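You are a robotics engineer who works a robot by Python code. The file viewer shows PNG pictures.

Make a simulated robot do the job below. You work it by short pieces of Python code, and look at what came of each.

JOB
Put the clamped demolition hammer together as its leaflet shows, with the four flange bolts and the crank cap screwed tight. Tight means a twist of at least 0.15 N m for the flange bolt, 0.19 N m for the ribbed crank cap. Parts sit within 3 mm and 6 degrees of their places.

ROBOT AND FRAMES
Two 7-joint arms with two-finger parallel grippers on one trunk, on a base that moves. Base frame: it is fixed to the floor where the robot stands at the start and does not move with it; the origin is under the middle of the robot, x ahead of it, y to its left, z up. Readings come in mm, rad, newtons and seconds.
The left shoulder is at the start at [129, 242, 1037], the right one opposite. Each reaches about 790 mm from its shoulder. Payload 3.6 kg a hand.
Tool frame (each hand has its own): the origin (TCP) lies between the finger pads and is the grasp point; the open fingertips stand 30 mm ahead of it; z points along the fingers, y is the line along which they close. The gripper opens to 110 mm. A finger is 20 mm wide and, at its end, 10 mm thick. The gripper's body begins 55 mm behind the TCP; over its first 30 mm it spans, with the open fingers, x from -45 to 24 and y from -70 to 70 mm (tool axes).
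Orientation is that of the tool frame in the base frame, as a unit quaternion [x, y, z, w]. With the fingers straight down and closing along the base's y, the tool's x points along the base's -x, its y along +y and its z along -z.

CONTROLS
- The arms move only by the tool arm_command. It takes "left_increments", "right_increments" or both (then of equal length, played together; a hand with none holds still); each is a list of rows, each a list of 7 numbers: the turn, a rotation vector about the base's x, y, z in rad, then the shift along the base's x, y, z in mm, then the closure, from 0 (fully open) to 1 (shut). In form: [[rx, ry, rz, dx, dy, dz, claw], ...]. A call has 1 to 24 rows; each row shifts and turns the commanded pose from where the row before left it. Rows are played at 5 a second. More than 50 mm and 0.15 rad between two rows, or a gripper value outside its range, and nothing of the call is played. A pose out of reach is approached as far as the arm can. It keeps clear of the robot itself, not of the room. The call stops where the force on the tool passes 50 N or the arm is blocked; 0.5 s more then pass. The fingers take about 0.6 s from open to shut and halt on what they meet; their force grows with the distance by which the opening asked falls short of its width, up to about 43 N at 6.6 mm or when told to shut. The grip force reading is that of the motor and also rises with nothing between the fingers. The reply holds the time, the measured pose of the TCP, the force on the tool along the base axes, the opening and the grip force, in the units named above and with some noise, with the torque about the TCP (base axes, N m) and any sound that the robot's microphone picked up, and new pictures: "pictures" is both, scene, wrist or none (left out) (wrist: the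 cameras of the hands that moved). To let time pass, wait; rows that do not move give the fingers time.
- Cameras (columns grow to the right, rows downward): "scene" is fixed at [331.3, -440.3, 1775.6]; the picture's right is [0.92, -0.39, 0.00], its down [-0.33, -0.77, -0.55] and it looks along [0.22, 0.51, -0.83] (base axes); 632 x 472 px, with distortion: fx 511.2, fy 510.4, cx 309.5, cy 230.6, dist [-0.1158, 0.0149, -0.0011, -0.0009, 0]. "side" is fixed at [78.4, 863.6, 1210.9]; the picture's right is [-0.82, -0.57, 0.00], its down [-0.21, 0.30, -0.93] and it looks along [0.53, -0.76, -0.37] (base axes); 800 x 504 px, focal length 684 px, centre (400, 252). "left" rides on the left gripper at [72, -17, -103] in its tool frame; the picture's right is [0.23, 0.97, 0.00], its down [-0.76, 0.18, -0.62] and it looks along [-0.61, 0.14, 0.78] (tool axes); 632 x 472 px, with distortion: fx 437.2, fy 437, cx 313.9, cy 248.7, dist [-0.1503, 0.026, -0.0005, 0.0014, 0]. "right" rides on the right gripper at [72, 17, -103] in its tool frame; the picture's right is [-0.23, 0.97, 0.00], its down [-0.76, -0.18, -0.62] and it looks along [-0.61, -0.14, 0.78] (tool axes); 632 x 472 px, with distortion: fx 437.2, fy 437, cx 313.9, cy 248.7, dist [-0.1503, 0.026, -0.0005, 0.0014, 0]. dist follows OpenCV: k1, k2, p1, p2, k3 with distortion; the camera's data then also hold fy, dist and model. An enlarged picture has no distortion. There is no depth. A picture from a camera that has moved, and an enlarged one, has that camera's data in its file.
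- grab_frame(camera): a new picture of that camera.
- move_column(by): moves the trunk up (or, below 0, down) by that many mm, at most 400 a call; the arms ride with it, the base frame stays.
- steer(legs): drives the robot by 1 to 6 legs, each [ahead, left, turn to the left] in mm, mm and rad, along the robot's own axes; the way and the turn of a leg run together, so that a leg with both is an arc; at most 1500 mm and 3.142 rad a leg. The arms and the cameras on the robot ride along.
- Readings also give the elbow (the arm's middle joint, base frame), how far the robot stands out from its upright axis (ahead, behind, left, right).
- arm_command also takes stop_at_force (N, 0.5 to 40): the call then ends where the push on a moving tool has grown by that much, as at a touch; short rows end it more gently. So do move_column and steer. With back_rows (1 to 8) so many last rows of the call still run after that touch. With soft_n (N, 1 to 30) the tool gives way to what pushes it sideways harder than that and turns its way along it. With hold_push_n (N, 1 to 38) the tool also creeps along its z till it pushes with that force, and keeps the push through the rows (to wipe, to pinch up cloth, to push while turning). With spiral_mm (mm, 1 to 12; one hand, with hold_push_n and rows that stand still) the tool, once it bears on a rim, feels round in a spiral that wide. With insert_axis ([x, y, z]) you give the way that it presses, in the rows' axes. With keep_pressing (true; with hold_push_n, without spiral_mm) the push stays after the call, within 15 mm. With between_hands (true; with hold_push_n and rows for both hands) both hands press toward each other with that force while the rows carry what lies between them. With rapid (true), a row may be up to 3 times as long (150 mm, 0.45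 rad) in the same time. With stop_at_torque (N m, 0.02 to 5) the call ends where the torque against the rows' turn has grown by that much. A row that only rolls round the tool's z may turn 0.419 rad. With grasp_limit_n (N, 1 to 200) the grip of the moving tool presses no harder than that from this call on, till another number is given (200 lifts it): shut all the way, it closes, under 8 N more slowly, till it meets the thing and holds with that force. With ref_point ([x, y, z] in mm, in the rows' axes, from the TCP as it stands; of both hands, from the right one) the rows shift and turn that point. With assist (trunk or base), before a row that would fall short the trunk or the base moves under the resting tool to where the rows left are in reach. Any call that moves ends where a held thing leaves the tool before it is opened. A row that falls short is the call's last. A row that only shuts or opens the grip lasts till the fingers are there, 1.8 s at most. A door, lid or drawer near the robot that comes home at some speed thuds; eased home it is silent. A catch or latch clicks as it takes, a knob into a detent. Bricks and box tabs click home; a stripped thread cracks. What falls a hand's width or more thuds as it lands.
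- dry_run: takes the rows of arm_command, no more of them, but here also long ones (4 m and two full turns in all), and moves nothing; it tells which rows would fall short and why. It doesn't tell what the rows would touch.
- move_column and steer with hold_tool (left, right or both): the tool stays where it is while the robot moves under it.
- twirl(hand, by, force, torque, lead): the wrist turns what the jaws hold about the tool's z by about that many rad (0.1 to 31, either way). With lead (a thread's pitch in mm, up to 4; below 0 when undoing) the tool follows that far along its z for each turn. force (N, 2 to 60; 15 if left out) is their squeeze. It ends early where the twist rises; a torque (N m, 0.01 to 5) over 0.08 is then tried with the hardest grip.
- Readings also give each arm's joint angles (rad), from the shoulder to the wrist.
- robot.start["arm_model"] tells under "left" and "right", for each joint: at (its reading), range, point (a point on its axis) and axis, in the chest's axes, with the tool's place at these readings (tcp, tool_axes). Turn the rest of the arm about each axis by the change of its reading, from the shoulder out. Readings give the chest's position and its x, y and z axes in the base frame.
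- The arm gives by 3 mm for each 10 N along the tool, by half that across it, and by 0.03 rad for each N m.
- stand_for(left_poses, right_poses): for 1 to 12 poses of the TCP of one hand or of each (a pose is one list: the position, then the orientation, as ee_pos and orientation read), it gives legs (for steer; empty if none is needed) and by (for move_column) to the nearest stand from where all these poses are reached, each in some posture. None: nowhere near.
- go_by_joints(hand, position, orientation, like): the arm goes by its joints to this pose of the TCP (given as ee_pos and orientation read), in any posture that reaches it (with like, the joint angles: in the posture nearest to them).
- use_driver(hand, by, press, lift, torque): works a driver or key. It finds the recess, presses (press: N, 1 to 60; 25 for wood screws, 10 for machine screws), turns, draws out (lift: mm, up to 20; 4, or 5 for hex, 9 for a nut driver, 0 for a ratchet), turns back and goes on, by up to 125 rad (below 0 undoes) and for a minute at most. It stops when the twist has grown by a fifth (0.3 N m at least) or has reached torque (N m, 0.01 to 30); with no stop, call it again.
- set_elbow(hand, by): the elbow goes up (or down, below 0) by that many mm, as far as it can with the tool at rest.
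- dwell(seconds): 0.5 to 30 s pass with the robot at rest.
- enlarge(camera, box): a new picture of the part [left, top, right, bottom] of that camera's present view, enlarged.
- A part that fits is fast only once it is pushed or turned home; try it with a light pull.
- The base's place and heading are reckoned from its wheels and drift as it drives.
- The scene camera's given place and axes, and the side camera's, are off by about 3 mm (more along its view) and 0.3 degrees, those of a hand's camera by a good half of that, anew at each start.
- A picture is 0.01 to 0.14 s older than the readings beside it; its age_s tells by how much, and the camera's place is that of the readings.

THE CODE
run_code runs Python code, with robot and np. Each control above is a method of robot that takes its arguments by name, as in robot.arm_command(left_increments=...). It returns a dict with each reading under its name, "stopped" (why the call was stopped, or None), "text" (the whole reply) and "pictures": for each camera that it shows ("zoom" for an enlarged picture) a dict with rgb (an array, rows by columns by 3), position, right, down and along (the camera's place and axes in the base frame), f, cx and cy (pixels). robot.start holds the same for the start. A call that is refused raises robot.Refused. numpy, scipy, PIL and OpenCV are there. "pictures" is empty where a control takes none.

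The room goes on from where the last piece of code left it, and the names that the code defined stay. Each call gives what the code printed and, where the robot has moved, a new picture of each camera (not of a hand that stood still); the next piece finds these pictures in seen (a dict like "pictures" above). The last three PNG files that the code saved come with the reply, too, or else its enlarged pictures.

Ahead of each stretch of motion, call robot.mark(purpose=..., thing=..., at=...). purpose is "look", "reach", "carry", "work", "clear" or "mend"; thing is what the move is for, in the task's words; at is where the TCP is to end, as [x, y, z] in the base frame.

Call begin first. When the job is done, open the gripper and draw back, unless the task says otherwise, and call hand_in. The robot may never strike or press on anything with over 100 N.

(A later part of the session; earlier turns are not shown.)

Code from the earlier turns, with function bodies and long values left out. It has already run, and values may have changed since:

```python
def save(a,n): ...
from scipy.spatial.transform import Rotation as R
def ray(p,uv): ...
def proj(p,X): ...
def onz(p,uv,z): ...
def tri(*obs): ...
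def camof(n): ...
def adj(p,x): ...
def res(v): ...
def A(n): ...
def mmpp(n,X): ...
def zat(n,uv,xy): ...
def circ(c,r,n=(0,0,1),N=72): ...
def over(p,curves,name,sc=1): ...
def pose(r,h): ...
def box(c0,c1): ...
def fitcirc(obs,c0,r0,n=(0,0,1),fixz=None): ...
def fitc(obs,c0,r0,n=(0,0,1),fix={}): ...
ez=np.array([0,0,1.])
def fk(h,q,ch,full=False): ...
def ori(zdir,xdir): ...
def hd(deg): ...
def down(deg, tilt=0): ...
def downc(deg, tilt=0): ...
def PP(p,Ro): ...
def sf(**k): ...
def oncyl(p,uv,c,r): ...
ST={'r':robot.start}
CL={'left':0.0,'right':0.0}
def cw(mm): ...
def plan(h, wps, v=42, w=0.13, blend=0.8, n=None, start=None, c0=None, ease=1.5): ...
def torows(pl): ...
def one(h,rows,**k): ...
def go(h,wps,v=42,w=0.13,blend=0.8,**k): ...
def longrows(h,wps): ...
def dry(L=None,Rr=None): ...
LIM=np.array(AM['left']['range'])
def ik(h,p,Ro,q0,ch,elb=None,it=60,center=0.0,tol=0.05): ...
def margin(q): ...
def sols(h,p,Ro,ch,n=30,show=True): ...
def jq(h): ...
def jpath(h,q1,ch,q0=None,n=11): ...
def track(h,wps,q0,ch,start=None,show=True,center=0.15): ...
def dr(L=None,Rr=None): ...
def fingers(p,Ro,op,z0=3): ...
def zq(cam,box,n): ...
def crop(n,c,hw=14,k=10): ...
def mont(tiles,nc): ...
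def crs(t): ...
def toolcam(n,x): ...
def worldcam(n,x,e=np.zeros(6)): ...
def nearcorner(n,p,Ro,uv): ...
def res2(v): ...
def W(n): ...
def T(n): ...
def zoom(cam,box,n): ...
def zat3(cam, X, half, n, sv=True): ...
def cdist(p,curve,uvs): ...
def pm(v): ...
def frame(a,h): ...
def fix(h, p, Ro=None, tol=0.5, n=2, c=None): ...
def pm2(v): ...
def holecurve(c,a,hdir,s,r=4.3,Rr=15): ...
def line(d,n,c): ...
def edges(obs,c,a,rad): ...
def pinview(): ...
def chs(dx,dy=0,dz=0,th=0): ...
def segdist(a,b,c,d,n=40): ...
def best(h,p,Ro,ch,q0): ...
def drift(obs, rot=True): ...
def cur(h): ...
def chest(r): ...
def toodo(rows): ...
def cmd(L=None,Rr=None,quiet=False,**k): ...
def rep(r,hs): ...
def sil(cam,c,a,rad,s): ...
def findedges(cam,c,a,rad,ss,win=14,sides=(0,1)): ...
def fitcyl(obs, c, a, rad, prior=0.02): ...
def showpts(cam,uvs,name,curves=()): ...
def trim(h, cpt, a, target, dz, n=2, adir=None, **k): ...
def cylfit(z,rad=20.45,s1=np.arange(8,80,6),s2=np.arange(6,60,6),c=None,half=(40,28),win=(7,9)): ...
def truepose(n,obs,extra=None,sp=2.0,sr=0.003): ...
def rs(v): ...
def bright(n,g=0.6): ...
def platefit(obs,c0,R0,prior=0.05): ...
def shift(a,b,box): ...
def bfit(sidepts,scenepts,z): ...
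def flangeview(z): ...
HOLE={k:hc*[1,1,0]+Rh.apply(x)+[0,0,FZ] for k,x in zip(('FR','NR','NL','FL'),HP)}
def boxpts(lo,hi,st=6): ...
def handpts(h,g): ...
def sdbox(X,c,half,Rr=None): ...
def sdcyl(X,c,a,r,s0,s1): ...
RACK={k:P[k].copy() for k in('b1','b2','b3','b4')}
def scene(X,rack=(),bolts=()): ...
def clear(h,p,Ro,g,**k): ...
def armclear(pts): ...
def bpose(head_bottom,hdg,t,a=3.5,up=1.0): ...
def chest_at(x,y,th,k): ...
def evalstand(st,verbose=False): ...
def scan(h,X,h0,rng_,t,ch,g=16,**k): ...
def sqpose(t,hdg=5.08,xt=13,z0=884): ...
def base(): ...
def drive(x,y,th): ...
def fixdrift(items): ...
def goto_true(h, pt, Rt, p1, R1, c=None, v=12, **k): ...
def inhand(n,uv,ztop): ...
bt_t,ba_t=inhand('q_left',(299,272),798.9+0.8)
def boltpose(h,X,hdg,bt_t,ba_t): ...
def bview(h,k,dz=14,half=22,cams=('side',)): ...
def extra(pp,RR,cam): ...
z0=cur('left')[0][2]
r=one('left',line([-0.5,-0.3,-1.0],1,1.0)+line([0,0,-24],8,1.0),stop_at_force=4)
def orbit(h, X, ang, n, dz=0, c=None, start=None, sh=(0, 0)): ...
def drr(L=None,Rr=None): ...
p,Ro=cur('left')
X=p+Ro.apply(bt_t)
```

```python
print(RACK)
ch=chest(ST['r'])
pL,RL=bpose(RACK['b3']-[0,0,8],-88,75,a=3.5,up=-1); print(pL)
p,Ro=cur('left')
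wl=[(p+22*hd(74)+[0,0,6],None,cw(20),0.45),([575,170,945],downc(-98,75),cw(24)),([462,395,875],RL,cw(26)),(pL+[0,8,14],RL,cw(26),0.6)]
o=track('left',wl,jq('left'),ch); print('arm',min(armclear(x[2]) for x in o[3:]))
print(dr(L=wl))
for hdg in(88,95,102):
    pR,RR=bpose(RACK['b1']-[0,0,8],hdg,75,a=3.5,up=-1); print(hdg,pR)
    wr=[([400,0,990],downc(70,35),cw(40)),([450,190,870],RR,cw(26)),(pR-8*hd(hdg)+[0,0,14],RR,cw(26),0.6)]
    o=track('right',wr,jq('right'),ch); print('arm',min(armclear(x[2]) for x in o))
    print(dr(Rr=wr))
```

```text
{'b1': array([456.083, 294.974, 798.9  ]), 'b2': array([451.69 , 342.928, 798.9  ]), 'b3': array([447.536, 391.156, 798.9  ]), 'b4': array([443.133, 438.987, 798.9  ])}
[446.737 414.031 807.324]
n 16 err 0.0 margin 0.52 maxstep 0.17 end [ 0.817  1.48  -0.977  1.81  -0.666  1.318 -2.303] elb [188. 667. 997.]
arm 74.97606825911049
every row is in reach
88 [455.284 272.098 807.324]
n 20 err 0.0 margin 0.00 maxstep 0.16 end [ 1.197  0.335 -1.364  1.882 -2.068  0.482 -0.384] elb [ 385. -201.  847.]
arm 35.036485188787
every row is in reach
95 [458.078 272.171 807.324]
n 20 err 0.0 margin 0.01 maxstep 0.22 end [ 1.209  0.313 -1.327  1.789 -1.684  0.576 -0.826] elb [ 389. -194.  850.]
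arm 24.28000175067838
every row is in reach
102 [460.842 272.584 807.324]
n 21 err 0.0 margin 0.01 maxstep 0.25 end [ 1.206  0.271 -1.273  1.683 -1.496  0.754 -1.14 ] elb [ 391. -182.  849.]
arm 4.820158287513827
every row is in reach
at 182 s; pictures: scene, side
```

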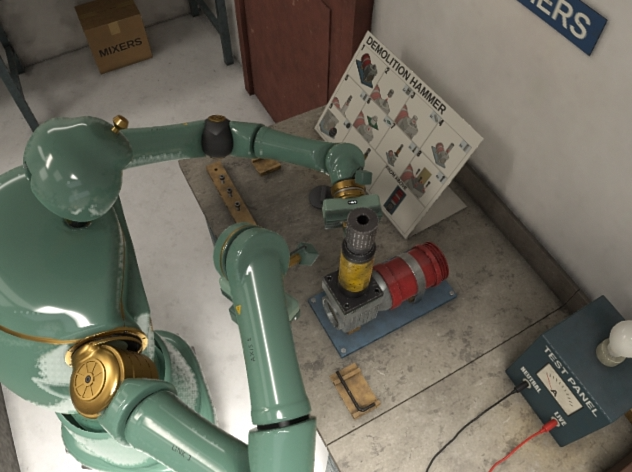

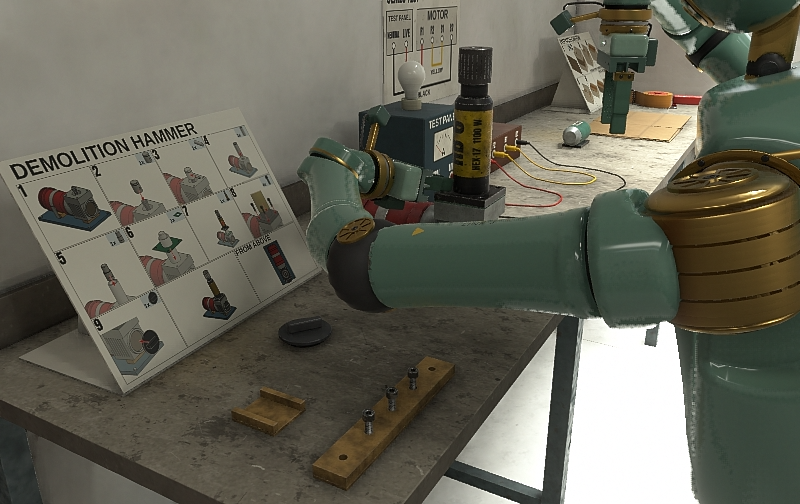

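```python
print(LIM.T)
def family(h,p,Ro,q0,ch,step=0.06,N=40):
    out=[]
    q0,err,pts=ik(h,p,Ro,q0,ch,center=0.2,it=60)
    if err>1: return []
    for sg in(1,-1):
        q=q0.copy(); last=None; seg=[]
        for i in range(N):
            pos,Rm,pts,axs=fk(h,q,ch,True); J=np.r_[np.cross(axs,pos-pts).T/200,axs.T]; n=np.linalg.svd(J)[2][-1]
            if last is None: n=n*sg*np.sign(n[2] if abs(n[2])>0.05 else n[0])
            elif n@last<0: n=-n
            last=n; q2=q+step*n
            if margin(q2)<0: break
            q,err,pts=ik(h,p,Ro,q2,ch,it=6)
            if err>1: break
            seg.append((q.copy(),pts))
        out=(seg[::-1]+[(q0,fk(h,q0,ch,True)[2])]) if sg==1 else out+seg
    return out
qr=np.array([1.2,0.33,-1.36,1.88,-1.9,0.5,-0.6])
for k in('b1','b2'):
  for t in(75,65):
    for hdg in(70,80,90):
        pR,RR=bpose(RACK[k]-[0,0,8],hdg,t,a=3.5,up=-1); f=family('right',pR,RR,qr,ch)
        if not f: print(k,t,hdg,'none'); continue
        print(k,t,hdg,' | '.join('%s el %s cl %.0f'%(q.round(2),pts[3].round(),armclear(pts)) for q,pts in(f[0],f[-1])))
```

```text
[[-1.152 -0.401 -2.566  0.035 -2.862 -2.862 -3.002]
 [ 2.967  2.566  2.566  2.513  2.862  2.862  3.002]]
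b1 75 70 [ 0.42 -0.08 -0.77  2.   -2.86  1.08 -0.77] el [200. -81. 729.] cl 33 | [ 0.6   0.08 -0.94  2.   -2.86  0.92 -0.43] el [ 251. -127.  740.] cl 28
b1 75 80 [ 0.31 -0.34 -0.49  1.92 -2.85  1.5  -1.37] el [172.  -7. 746.] cl 26 | [ 1.31  0.32 -1.58  1.92 -2.86  0.39  0.54] el [ 402. -197.  870.] cl 45
b1 75 90 [ 0.41 -0.38 -0.4   1.81 -2.81  1.72 -1.57] el [201.   0. 753.] cl 15 | [ 1.58  0.3  -1.82  1.81 -2.85  0.04  0.89] el [ 436. -189.  936.] cl 34
b1 65 70 none
b1 65 80 [ 0.6  -0.09 -0.75  1.94 -2.84  1.41 -0.88] el [254. -77. 745.] cl 31 | [ 1.61  0.26 -1.78  1.94 -2.86  0.49  0.79] el [ 442. -177.  946.] cl 51
b1 65 90 [ 0.56 -0.24 -0.57  1.84 -2.84  1.69 -1.29] el [244. -35. 751.] cl 25 | [ 1.82  0.21 -1.98  1.84 -2.83  0.13  1.06] el [ 456. -163. 1005.] cl 34
b2 75 70 none
b2 75 80 [ 0.36 -0.37 -0.6   1.81 -2.85  1.35 -1.26] el [183.   4. 752.] cl 26 | [ 1.26  0.17 -1.54  1.81 -2.85  0.45  0.46] el [ 401. -149.  855.] cl 38
b2 75 90 [ 0.45 -0.4  -0.52  1.7  -2.76  1.54 -1.46] el [211.   9. 759.] cl 15 | [ 1.56  0.15 -1.8   1.7  -2.85  0.08  0.89] el [ 440. -143.  929.] cl 37
b2 65 70 none
b2 65 80 [ 0.69 -0.14 -0.88  1.82 -2.86  1.28 -0.72] el [275. -58. 757.] cl 29 | [ 1.58  0.11 -1.75  1.82 -2.85  0.54  0.76] el [ 444. -130.  938.] cl 48
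b2 65 90 [ 0.6  -0.31 -0.66  1.72 -2.86  1.57 -1.22] el [251. -11. 762.] cl 28 | [ 1.81  0.06 -1.96  1.72 -2.84  0.15  1.11] el [ 458. -116. 1002.] cl 42
at 182 s; pictures: none, as the robot has not moved
```

```python
p,Ro=cur('left')
robot.mark(purpose='clear',thing='flange bolt',at=[float(x) for x in p+22*hd(74)+[0,0,6]])
one('left',[[0,0,0,0,0,0,cw(19)]])
pR,RR=bpose(RACK['b1']-[0,0,8],88,75,a=3.5,up=-1)
wl=[(p+25*hd(74)+[0,0,7],None,cw(19),0.4),([575,170,945],downc(-98,75),cw(24)),([462,395,875],RL,cw(26)),(pL+[0,8,14],RL,cw(26),0.5)]
wr=[([400,0,990],downc(68,35),cw(40)),([448,190,870],RR,cw(26)),(pR-8*hd(88)+[0,0,14],RR,cw(26),0.5)]
A_=torows(plan('left',wl)); B_=torows(plan('right',wr)); print(len(A_),len(B_))
robot.mark(purpose='reach',thing='flange bolts in the rack',at=[float(x) for x in pR-8*hd(88)+[0,0,14]])
r=cmd(L=A_,Rr=B_)
zat3('right',RACK['b1'],100,'q_right'); bright('q_right',0.7)
zat3('left',RACK['b3'],100,'q_left'); bright('q_left',0.7)
zat3('side',HOLE['FL']+[0,0,14],22,'q_side'); bright('q_side',0.7)
```

```text
left pos [615.3   1.8 929.6] z [-0.26  -0.929 -0.265] x [-0.073 -0.255  0.964] F [0.5, -0.2, 0.0] T [0.02, -0.02, 0.0] open 19.1 grip 0.0 j [ 1.6   0.13 -1.21  1.03 -1.14  1.27 -1.64] elb [450. 369. 958.]
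  t 182.6 stopped: None ["left joints allow a turn about the tool's z of: [1.396, -5.411]"]
16 19
left pos [539.5 242.  925. ] z [-0.084 -0.962 -0.258] x [-0.024 -0.257  0.966] F [0.3, 0.7, -0.2] T [0.05, 0.0, -0.01] open 24.3 grip 0.0 j [ 1.31  0.95 -1.    1.81 -1.03  1.16 -1.52] elb [322. 596. 941.]
right pos [400.7  -0.  990.3] z [ 0.213  0.519 -0.828] x [0.334 0.757 0.561] F [0.5, -0.3, -0.3] T [-0.04, 0.0, 0.01] open 39.4 grip 0.1 j [ 1.82  0.96 -0.97  2.51 -1.86  1.64 -0.05] elb [ 348. -369. 1038.]
  t 184.7 stopped: None ['right hand out of reach, approached as far as the arm can: row 8 (row 8: joint 4 at its end (1 is at the shoulder); short by 7.0 mm and 0.035 rad)', "left joints allow a turn about the tool's z of: [1.571, -5.411]", "right joints allow a turn about the tool's z of: [3.142, -2.967]"]
at 185 s; pictures: scene, right, left, side, q_right.png, q_left.png, q_side.png
```

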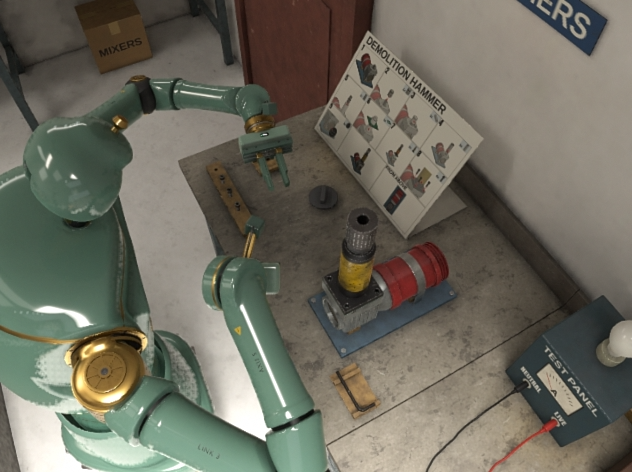

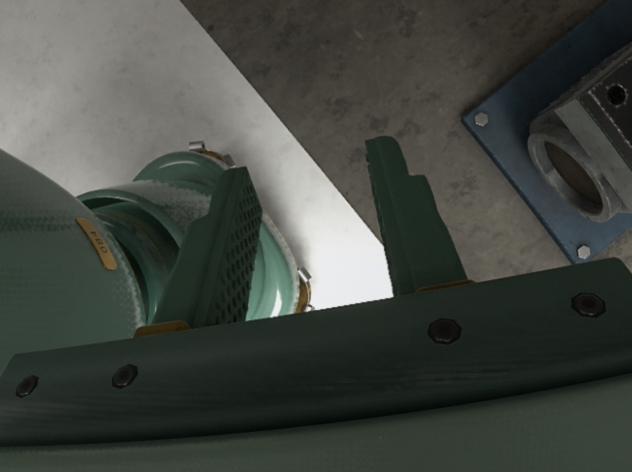

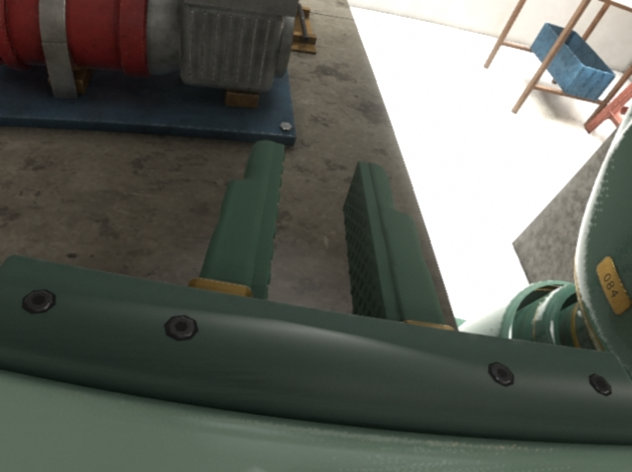

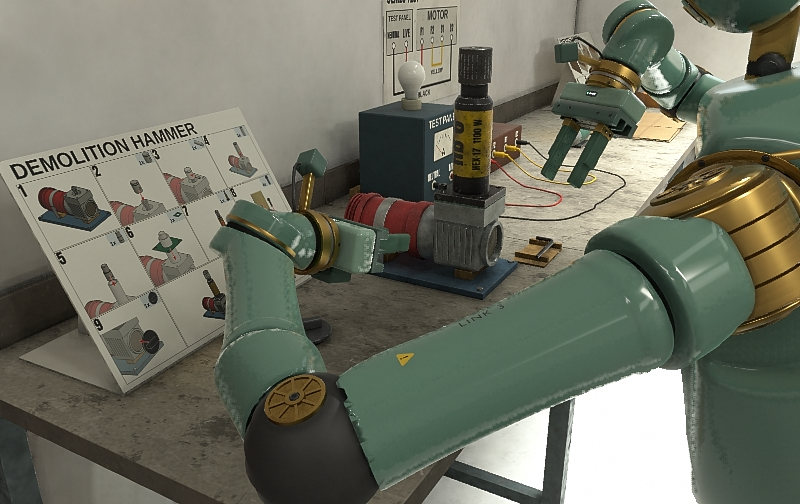

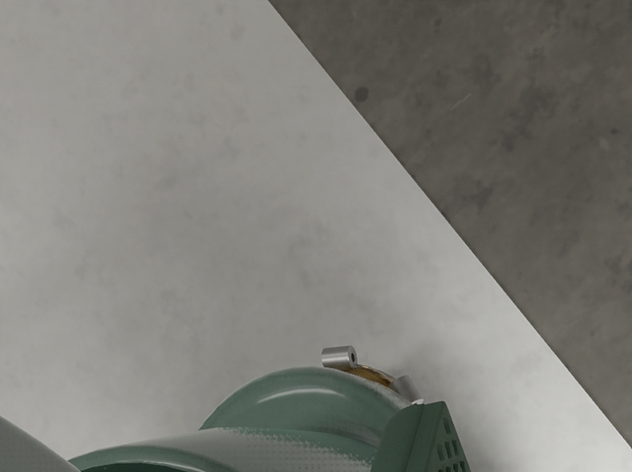

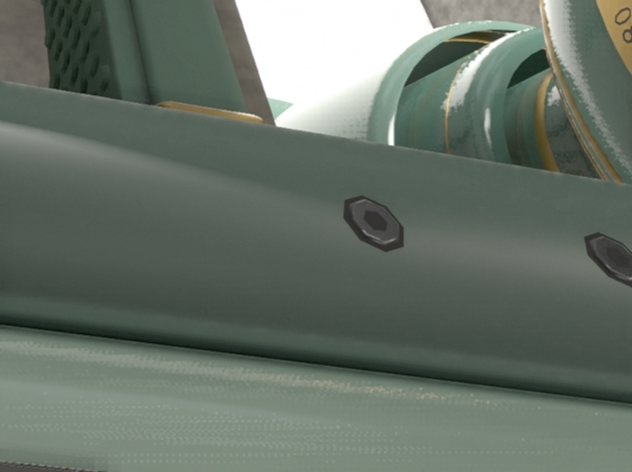

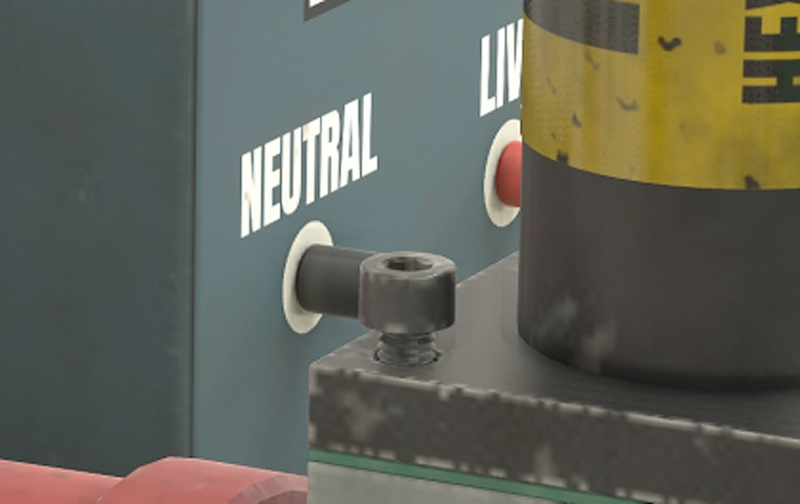

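```python
def drr(L=None,Rr=None):
    a={}
    if L is not None and Rr is not None:
        N=max(len(L),len(Rr)); L=L+[[0]*6+[L[-1][6]]]*(N-len(L)); Rr=Rr+[[0]*6+[Rr[-1][6]]]*(N-len(Rr))
    if L is not None: a['left_increments']=toodo(L)
    if Rr is not None: a['right_increments']=toodo(Rr)
    return robot.dry_run(**a)['text'][:420]
CL['left']=cw(24.3); CL['right']=cw(39.4)
ch=chest(ST['r'])
wl=[([462,395,875],RL,cw(26)),(pL+[0,8,14],RL,cw(26),0.5)]
wr=[([436,90,935],downc(78,48),cw(32)),([450,200,865],downc(88,70),cw(26)),(pR-8*hd(88)+[0,0,14],RR,cw(26),0.5)]
o=track('right',wr,jq('right'),ch); print('arm',min(armclear(x[2]) for x in o)); print([round(x[0][3],2) for x in o])
A_=torows(plan('left',wl)); B_=torows(plan('right',wr)); print(len(A_),len(B_)); print(drr(A_,B_))
```

```text
n 12 err 0.0 margin 0.01 maxstep 0.17 end [ 1.166  0.328 -1.33   1.882 -2.072  0.517 -0.423] elb [ 380. -199.  840.]
arm 30.652356956513216
[np.float64(2.51), np.float64(2.5), np.float64(2.48), np.float64(2.43), np.float64(2.37), np.float64(2.29), np.float64(2.19), np.float64(2.09), np.float64(2.03), np.float64(1.96), np.float64(1.9), np.float64(1.88)]
9 11
every row is in reach
at 185 s; pictures: scene, side
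```

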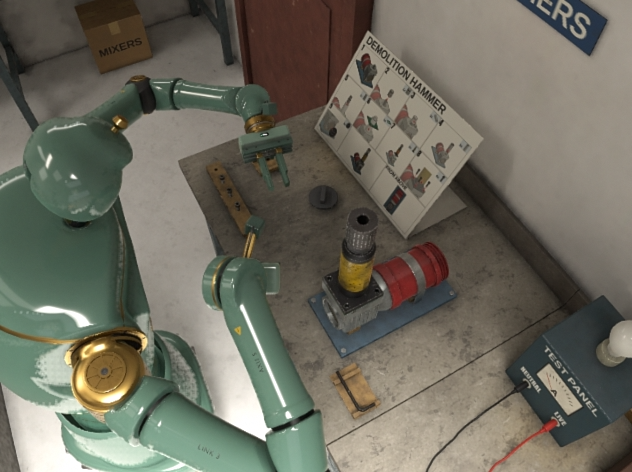

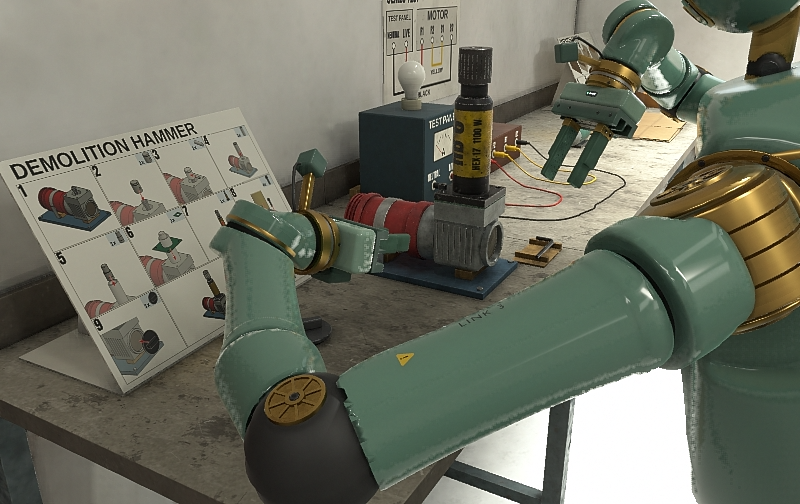

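```python
wr=[([436,90,935],downc(78,48),cw(32)),([450,200,868],downc(88,70),cw(26)),(pR-8*hd(88)+[0,0,18],RR,cw(26),0.5)]
B_=torows(plan('right',wr))
r=cmd(L=A_,Rr=B_)
zat3('right',RACK['b1']+[0,15,0],100,'q_right'); bright('q_right',0.7)
zat3('left',RACK['b3']-[0,15,0],100,'q_left'); bright('q_left',0.7)
```

```text
left pos [445.6 421.1 818.5] z [ 0.036 -0.968 -0.25 ] x [ 0.01  -0.25   0.968] F [-0.6, 0.1, -0.9] T [-0.02, 0.02, 0.0] open 25.9 grip 0.0 j [ 0.8   1.48 -0.98  1.81 -0.65  1.32 -2.32] elb [182. 664. 996.]
right pos [457.  263.9 825. ] z [ 0.036  0.966 -0.257] x [0.015 0.257 0.966] F [-1.0, 0.1, -0.2] T [0.04, 0.01, 0.02] open 26.6 grip 0.0 j [ 1.11  0.32 -1.26  1.89 -2.09  0.59 -0.48] elb [ 373. -195.  830.]
  t 187.2 stopped: None ["left joints allow a turn about the tool's z of: [0.698, -5.236]", "right joints allow a turn about the tool's z of: [3.665, -3.84]"]
at 187 s; pictures: scene, right, left, side, q_right.png, q_left.png
```

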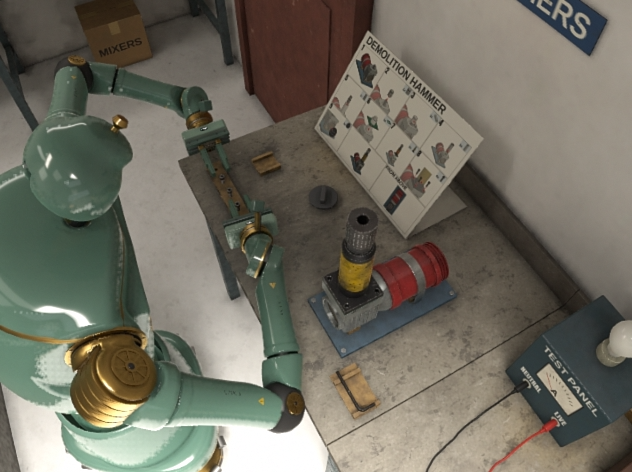

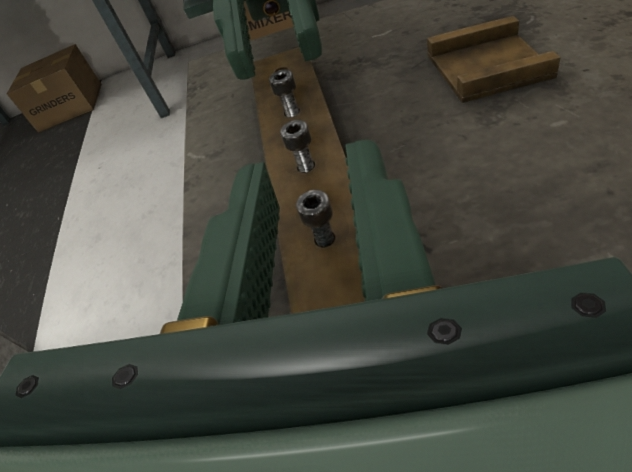

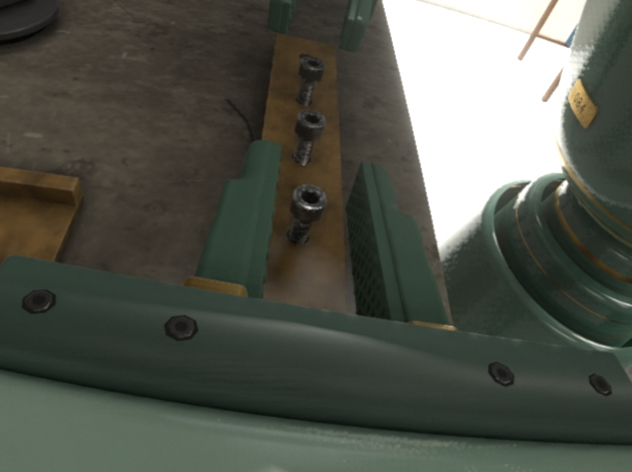

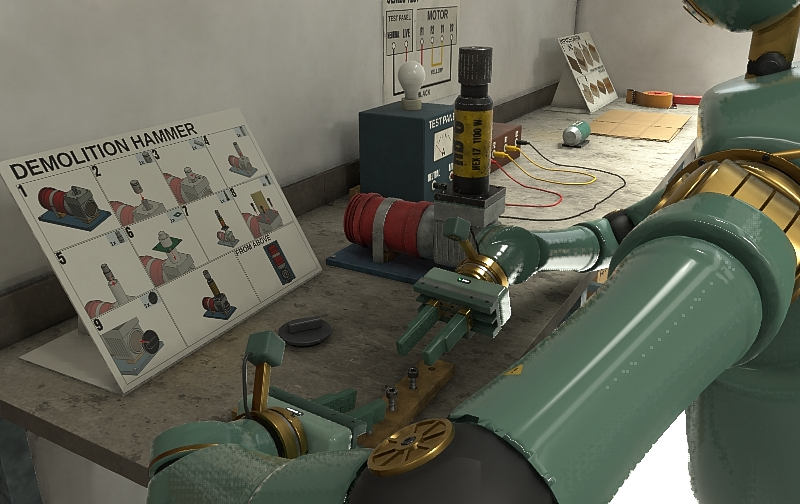

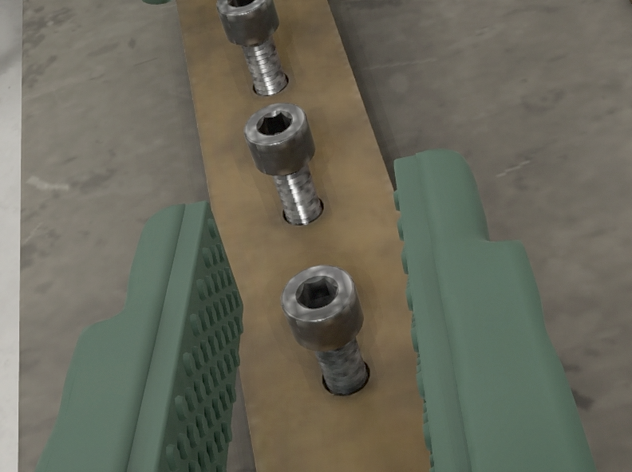

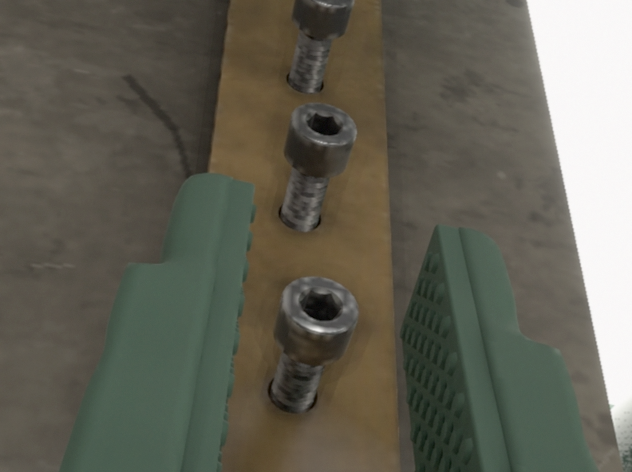

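```python
ptR,RtR,camR=truepose('q_right',[((316,293),RACK['b1']),((274,122),RACK['b2'])])
ptL,RtL,camL=truepose('q_left',[((319,305),RACK['b3']),((324,123),RACK['b2'])])
print(ptR,pR-ptR,(RR*RtR.inv()).as_rotvec()); print(ptL,pL-ptL,(RL*RtL.inv()).as_rotvec())
for n,cam in(('o_right',camR),('o_left',camL)):
    cam['rgb']=np.clip(255*(cam['rgb']/255.)**0.6,0,255).astype(np.uint8)
    over(cam,[circ(RACK[k],6.5) for k in('b1','b2','b3')]+[circ(RACK[k]*[1,1,0]+[0,0,775],4.5) for k in('b1','b2','b3')],n)
```

```text
pose error [ 1.235 -1.71  -2.038] [-0.    -0.     0.002] res [ 0.8 -0.1 -0.9  0.3]
pose error [ 1.369  0.57  -0.34 ] [ 0.    -0.     0.001] res [ 0.3  0.1 -0.4 -0.1]
[458.205 262.195 822.962] [ -2.92    9.903 -15.638] [-0.002 -0.005  0.002]
[446.946 421.683 818.16 ] [ -0.209  -7.652 -10.836] [ 0.009  0.    -0.003]
at 187 s; pictures: o_right.png, o_left.png
```

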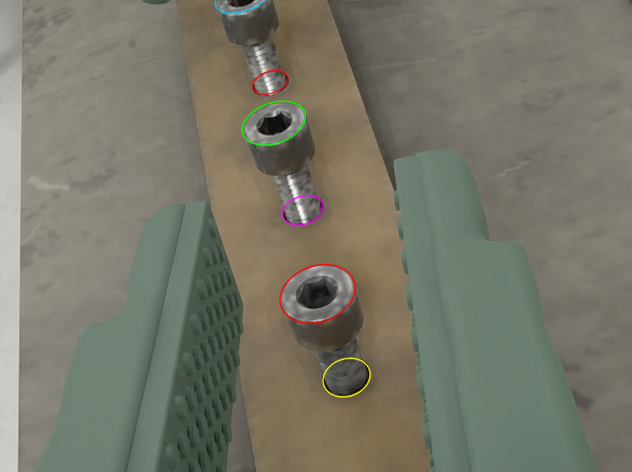

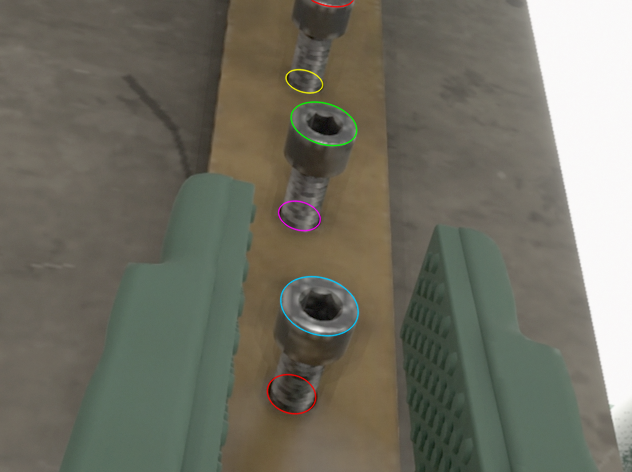

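```python
def rows_true(h,pt,Rt,p1,R1,c=None,v=12):
    p,Ro=cur(h); return torows(plan(h,[(p+(p1-pt),R1*Rt.inv()*Ro,c)],v=v))
robot.mark(purpose='reach',thing='flange bolts in the rack',at=[float(x) for x in pR])
r=cmd(L=rows_true('left',ptL,RtL,pL,RL,cw(22)),Rr=rows_true('right',ptR,RtR,pR,RR,cw(22)))
zat3('right',RACK['b1']+[0,15,0],100,'q_right'); bright('q_right',0.7)
zat3('left',RACK['b3']-[0,15,0],100,'q_left'); bright('q_left',0.7)
```

```text
left pos [446.9 414.6 807.3] z [ 0.028 -0.965 -0.262] x [ 0.007 -0.262  0.965] F [0.1, 0.1, -1.2] T [0.01, -0.01, -0.01] open 22.2 grip 0.1 j [ 0.8   1.45 -0.98  1.81 -0.68  1.29 -2.3 ] elb [189. 659. 988.]
right pos [452.7 271.4 809.2] z [ 0.036  0.964 -0.262] x [0.008 0.262 0.965] F [-0.9, -0.8, 1.0] T [0.01, 0.0, -0.01] open 22.4 grip 0.0 j [ 1.08  0.29 -1.28  1.85 -2.11  0.57 -0.5 ] elb [ 369. -192.  820.]
  t 188.3 stopped: None ["left joints allow a turn about the tool's z of: [0.698, -5.236]", "right joints allow a turn about the tool's z of: [3.491, -3.84]"]
at 188 s; pictures: scene, right, left, side, q_right.png, q_left.png
```

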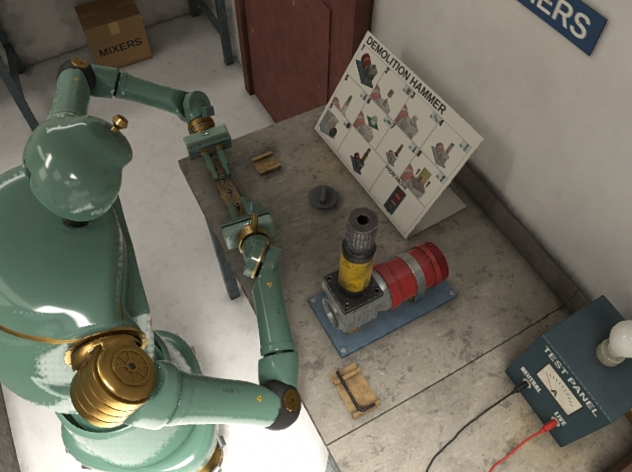

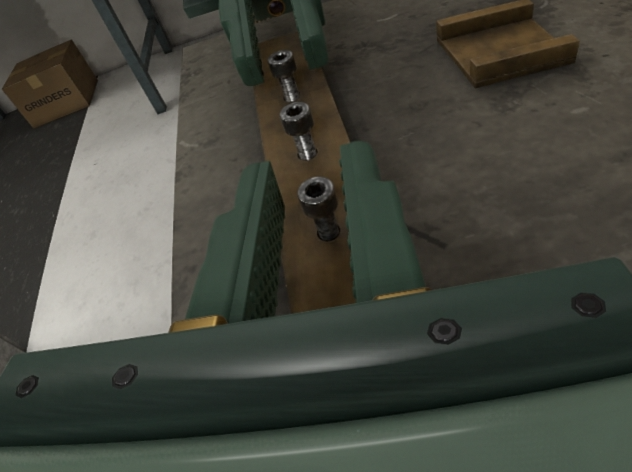

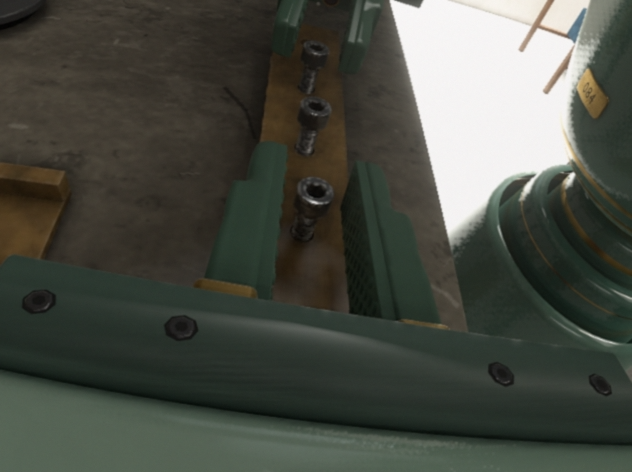

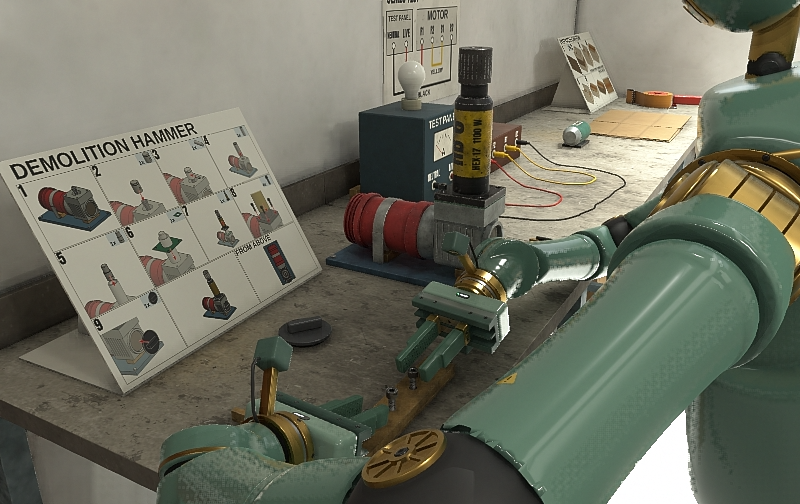

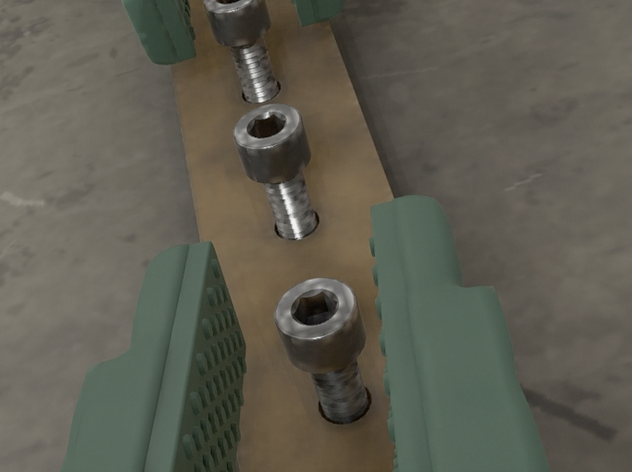

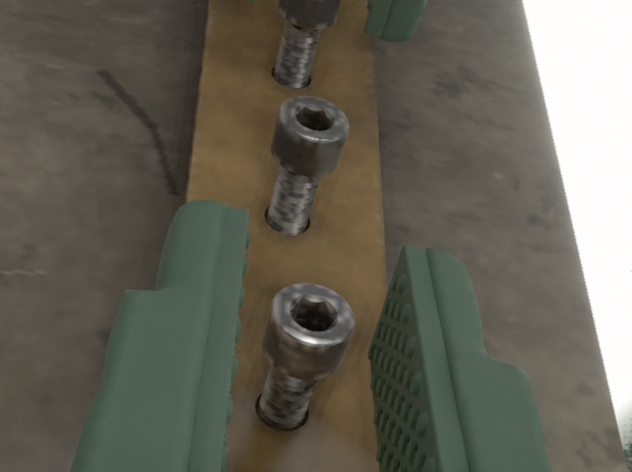

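```python
ptR,RtR,camR=truepose('q_right',[((316,308),RACK['b1']),((268,126),RACK['b2']),((345,403),RACK['b1']*[1,1,0]+[0,0,775])])
ptL,RtL,camL=truepose('q_left',[((314,314),RACK['b3']),((314,120),RACK['b2']),((283,409),RACK['b3']*[1,1,0]+[0,0,775])])
print(ptR,pR-ptR,RtR.inv().apply(RACK['b1']-ptR)); print(ptL,pL-ptL,RtL.inv().apply(RACK['b3']-ptL))
for hdg in(100,110,115,120,125):
    pp,Rq=bpose(HOLE['FR']+[0,0,5],hdg,75,a=3.5,up=-1); q,err,pts=ik('right',pp,Rq,[1.6,0.13,-1.2,1.03,-1.14,1.27,-1.6],ch,center=0.3); print('FR',hdg,q.round(2),round(err,1),clear('right',pp,Rq,18),pts[3].round())
for hdg in(60,70,80,90):
    pp,Rq=bpose(HOLE['NR']+[0,0,5],hdg,75,a=3.5,up=-1); q,err,pts=ik('right',pp,Rq,[1.6,0.13,-1.2,1.03,-1.14,1.27,-1.6],ch,center=0.3); print('NR',hdg,q.round(2),round(err,1),clear('right',pp,Rq,18),pts[3].round())
```

```text
pose error [ 1.486 -0.856 -0.284] [ 0.    -0.001  0.002] res [ 0.   0.2 -0.8  0.1  0.8 -0.3]
pose error [0.869 0.414 0.813] [-0.001 -0.    -0.001] res [-0.1  0.2  0.4 -0.2 -0.3 -0.1]
[454.223 270.587 808.916] [ 1.061  1.511 -1.592] [-3.288  0.974 26.205]
[447.787 415.015 808.113] [-1.05  -0.984 -0.789] [-2.668  0.945 25.42 ]
FR 100 [ 1.52  0.81 -1.1   1.14 -1.16  1.84 -2.06] 0.0 fingers: barrel -0.1, barrel -0.1; body housing 72 [ 368. -334.  965.]
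FR 110 [ 1.65  0.68 -1.26  0.88 -1.27  2.18 -2.37] 0.0 fingers: barrel 2.7, barrel 2.7; body housing 71 [ 400. -301.  983.]
FR 115 [ 1.72  0.6  -1.39  0.73 -1.34  2.38 -2.6 ] 0.0 fingers: barrel 4.2, housing 4.0; body housing 70 [ 416. -278.  996.]
FR 120 [ 1.8   0.48 -1.63  0.52 -1.45  2.69 -2.97] 0.0 fingers: barrel 5.8, housing 4.0; body housing 70 [ 434. -245. 1009.]
FR 125 [ 1.89  0.36 -2.23  0.3  -1.49  2.86 -3.  ] 183.1 fingers: barrel 7.1, housing 4.0; body motor 67 [ 446. -213. 1019.]
NR 60 [ 1.03  1.41 -0.84  2.13 -0.87  0.5  -1.18] 0.0 fingers: barrel 7.7, housing 4.0; body housing 69 [ 207. -429.  994.]
NR 70 [ 1.05  1.32 -0.8   1.99 -0.85  0.81 -1.4 ] 0.0 fingers: barrel 5.6, housing 4.0; body housing 70 [ 226. -422.  976.]
NR 80 [ 1.14  1.22 -0.84  1.83 -0.91  1.1  -1.57] 0.0 fingers: barrel 2.5, barrel 2.5; body housing 71 [ 251. -411.  963.]
NR 90 [ 1.24  1.12 -0.9   1.67 -0.98  1.39 -1.74] 0.0 fingers: barrel -0.3, barrel -0.3; body housing 72 [ 281. -396.  956.]
at 188 s; pictures: none, as the robot has not moved
```

```python
r=one('right',[[0,0,0,1.0,0.6,-1.1,cw(18)],[0,0,0,0,0,0,1.0]])
zat3('right',RACK['b1']+[0,15,0],100,'q_right'); bright('q_right',0.7)
```

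```text
right pos [454.7 272.3 808.2] z [ 0.037  0.965 -0.259] x [0.009 0.259 0.966] F [-0.1, -0.1, 0.2] T [0.01, -0.03, 0.02] open 12.1 grip 43.0 j [ 1.09  0.29 -1.28  1.84 -2.1   0.56 -0.51] elb [ 372. -190.  822.]
  t 188.9 stopped: None ["right joints allow a turn about the tool's z of: [3.665, -3.84]"]
at 189 s; pictures: scene, right, side, q_right.png
```

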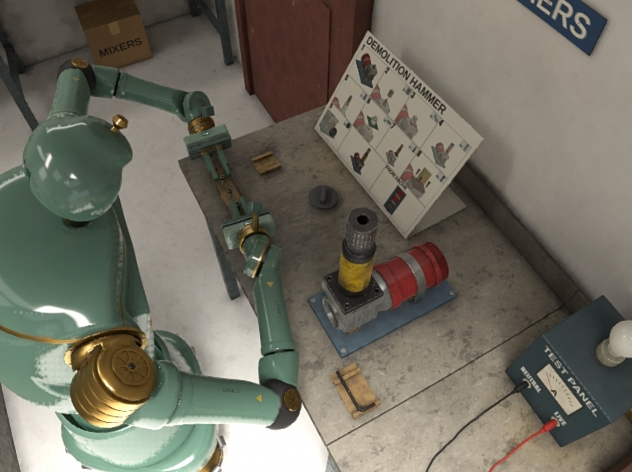

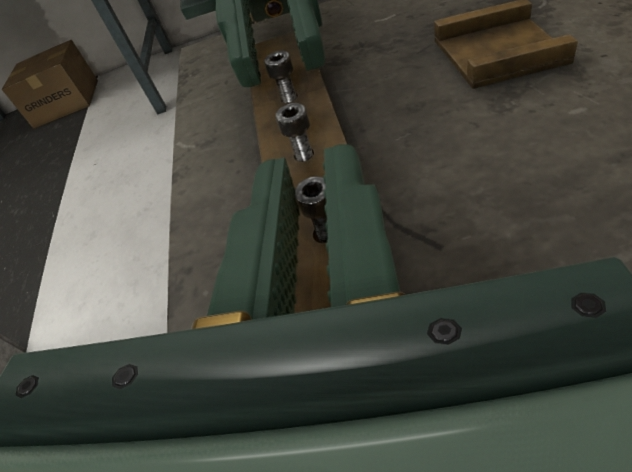

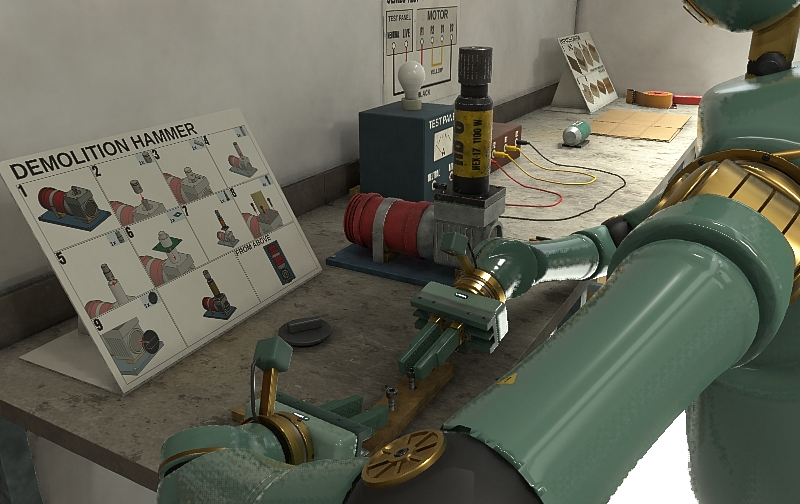

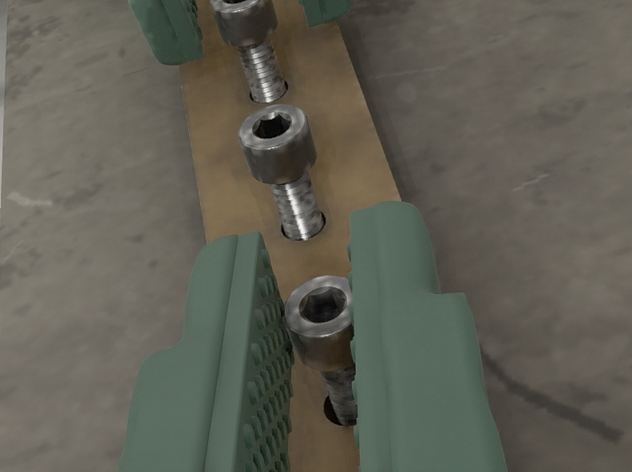

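```python
ptR,RtR,camR=truepose('q_right',[((272,126),RACK['b2']),((303,224),RACK['b2']*[1,1,0]+[0,0,775]),((268,91),RACK['b3']*[1,1,0]+[0,0,775])])
X=onz(camR,(323,305),798.9); btR=RtR.inv().apply(X-ptR); print(X,btR); o,d=ray(T('q_right'),(323,305)); print(o-d*o[1]/d[1])
btR[1]=0; baR=RtR.inv().apply(-ez); baR[1]=0; baR/=np.linalg.norm(baR); print(baR)
ch=chest(ST['r']); p,Ro=cur('right')
for hdg in(112,116):
    pi_,Ri=boltpose('right',HOLE['FR']+[0,0,35+5],hdg,btR,baR); print(pi_,clear('right',pi_,Ri,13))
    wr=[(p+[0,0,22],None,1.0,0.3),(p+[4,-25,60],None,1.0,0.7),([488,120,945],downc(90,75),1.0),([490,-70,965],downc(92,75),1.0),([545,-185,968],downc(100,75),1.0),(pi_-35*hd(hdg)+[0,0,8],Ri,1.0,0.8),(pi_-4*hd(hdg),Ri,1.0,0.3)]
    o=track('right',wr,jq('right'),ch); print('arm',min(armclear(x[2]) for x in o)); print([round(float(x[0][3]),2) for x in o])
    pl=plan('right',wr); B_=torows(pl); print(len(B_)); print(drr(None,B_[:24]))
    print([clear('right',pl[0][i],pl[1][i],13) for i in range(6,len(pl[0]),3)])
```

```text
pose error [ 0.995 -1.038 -0.116] [ 0.001 -0.    -0.001] res [-0.2  0.1  0.1  0.3  0.3 -0.4]
[456.64  295.554 798.9  ] [-2.602 -0.058 25.831]
[-2.361  0.    25.416]
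[-0.966  0.     0.258]
[ 627.107 -109.131  957.284] fingers: barrel 5.0, barrel 5.0; body housing 79
n 23 err 0.0 margin 0.34 maxstep 0.28 end [ 1.687  0.653 -1.204  0.826 -1.386  2.318 -2.418] elb [ 408. -293.  994.]
arm 14.45388707866556
[1.85, 1.85, 1.88, 1.92, 1.98, 2.04, 2.08, 2.1, 2.11, 2.12, 2.11, 2.08, 2.03, 1.9, 1.73, 1.53, 1.33, 1.12, 0.84, 0.65, 0.72, 0.8, 0.83]
22
every row is in reach
['fingers: barrel 173.4, rack 115.8; body housing 60', 'fingers: barrel 71.1, housing 61.3; body barrel 11', 'fingers: barrel 39.2, barrel 39.2; body barrel 23', 'fingers: barrel 52.6, barrel 52.6; body barrel 118', 'fingers: barrel 40.1, barrel 40.1; body housing 117', 'fingers: barrel 12.7, barrel 12.7; body housing 87']
[ 628.656 -108.441  957.284] fingers: barrel 6.1, barrel 6.1; body housing 78
n 23 err 19.6 margin 0.00 maxstep 0.43 end [ 1.79   0.591 -1.445  0.69  -1.352  2.473 -2.644] elb [ 421. -275. 1013.]
arm 14.57821115740596
[1.85, 1.85, 1.88, 1.92, 1.98, 2.04, 2.08, 2.1, 2.11, 2.12, 2.11, 2.08, 2.02, 1.89, 1.71, 1.51, 1.3, 1.06, 0.73, 0.42, 0.54, 0.66, 0.69]
22
every row is in reach
['fingers: barrel 172.7, rack 116.3; body housing 59', 'fingers: barrel 69.9, housing 60.6; body barrel 11', 'fingers: barrel 38.8, barrel 38.8; body barrel 25', 'fingers: barrel 54.1, barrel 54.1; body barrel 120', 'fingers: barrel 40.3, barrel 40.3; body housing 115', 'fingers: barrel 13.8, barrel 13.8; body housing 86']
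at 189 s; pictures: scene, side
```

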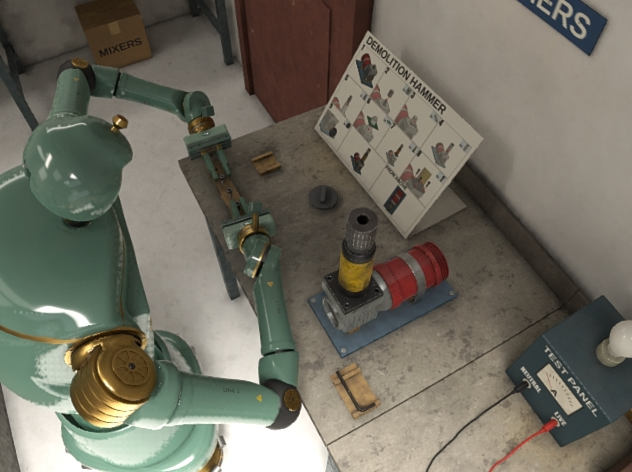

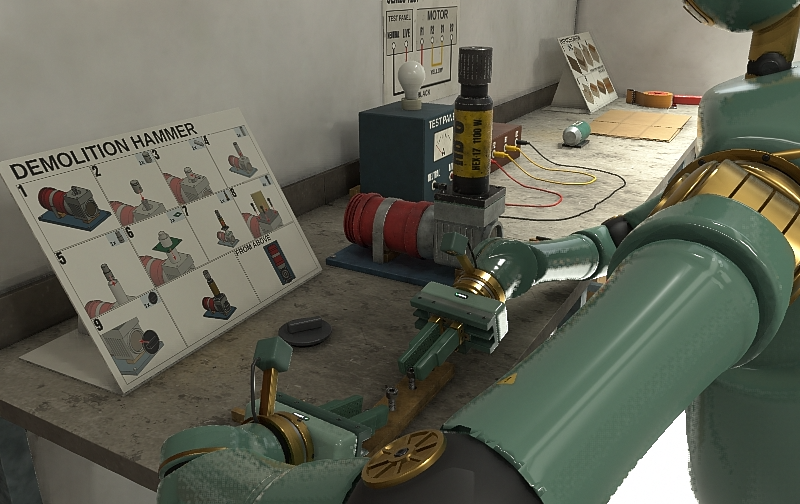

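```python
hdg=111
pi_,Ri=boltpose('right',HOLE['FR']+[0,0,35+5],hdg,btR,baR); print(pi_,clear('right',pi_,Ri,13))
wr=[(p+[0,0,22],None,1.0,0.3),(p+[0,-25,60],None,1.0,0.7),([460,120,945],downc(88,75),1.0),([462,-75,965],downc(90,75),1.0),([535,-185,968],downc(99,75),1.0),(pi_-35*hd(100)+[0,0,8],Ri,1.0,0.8),(pi_-4*hd(hdg),Ri,1.0,0.3)]
o=track('right',wr,jq('right'),ch); ac=min(armclear(x[2]) for x in o); print('arm',ac); print([round(float(x[0][3]),2) for x in o])
pl=plan('right',wr); B_=torows(pl); print(len(B_)); tx=drr(None,B_[:24]); print(tx)
print([clear('right',pl[0][i],pl[1][i],13) for i in range(6,len(pl[0]),2)])
if tx.startswith('every') and ac>20 and len(B_)<=24:
    robot.mark(purpose='carry',thing='flange bolt',at=[float(x) for x in pi_-[0,0,27]])
    r=one('right',B_)
    bview('right','FR',cams=('scene',))
```

```text
[ 626.713 -109.286  957.284] fingers: barrel 4.7, barrel 4.7; body housing 79
n 23 err 0.0 margin 0.26 maxstep 0.26 end [ 1.657  0.664 -1.143  0.857 -1.403  2.29  -2.37 ] elb [ 405. -296.  988.]
arm 20.126860745590037
[1.85, 1.85, 1.88, 1.93, 2.0, 2.08, 2.16, 2.21, 2.25, 2.26, 2.24, 2.21, 2.14, 2.01, 1.81, 1.6, 1.4, 1.2, 0.94, 0.76, 0.79, 0.84, 0.86]
22
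every row is in reach
['fingers: barrel 178.5, rack 117.6; body housing 67', 'fingers: barrel 117.0, housing 95.2; body housing 48', 'fingers: barrel 72.7, housing 68.8; body barrel 35', 'fingers: barrel 66.6, barrel 66.6; body barrel 50', 'fingers: barrel 51.0, housing 49.2; body barrel 91', 'fingers: barrel 59.1, barrel 59.1; body barrel 130', 'fingers: barrel 39.4, barrel 39.4; body housing 118', 'fingers: barrel 22.4, barrel 22.4; body housing 98', 'fingers: barrel 8.7, barrel 8.7; body housing 83']
right pos [ 629.3 -113.3  958.6] z [-0.345  0.902 -0.261] x [-0.091  0.244  0.965] F [-0.3, -0.4, -0.1] T [-0.03, -0.01, 0.01] open 12.1 grip 42.8 j [ 1.6   0.64 -0.98  0.86 -1.56  2.35 -2.35] elb [ 408. -295.  978.]
  t 193.6 stopped: None ["right joints allow a turn about the tool's z of: [5.411, -0.524]"]
at 194 s; pictures: scene, right, side, q_scene.png, q_right.png
```

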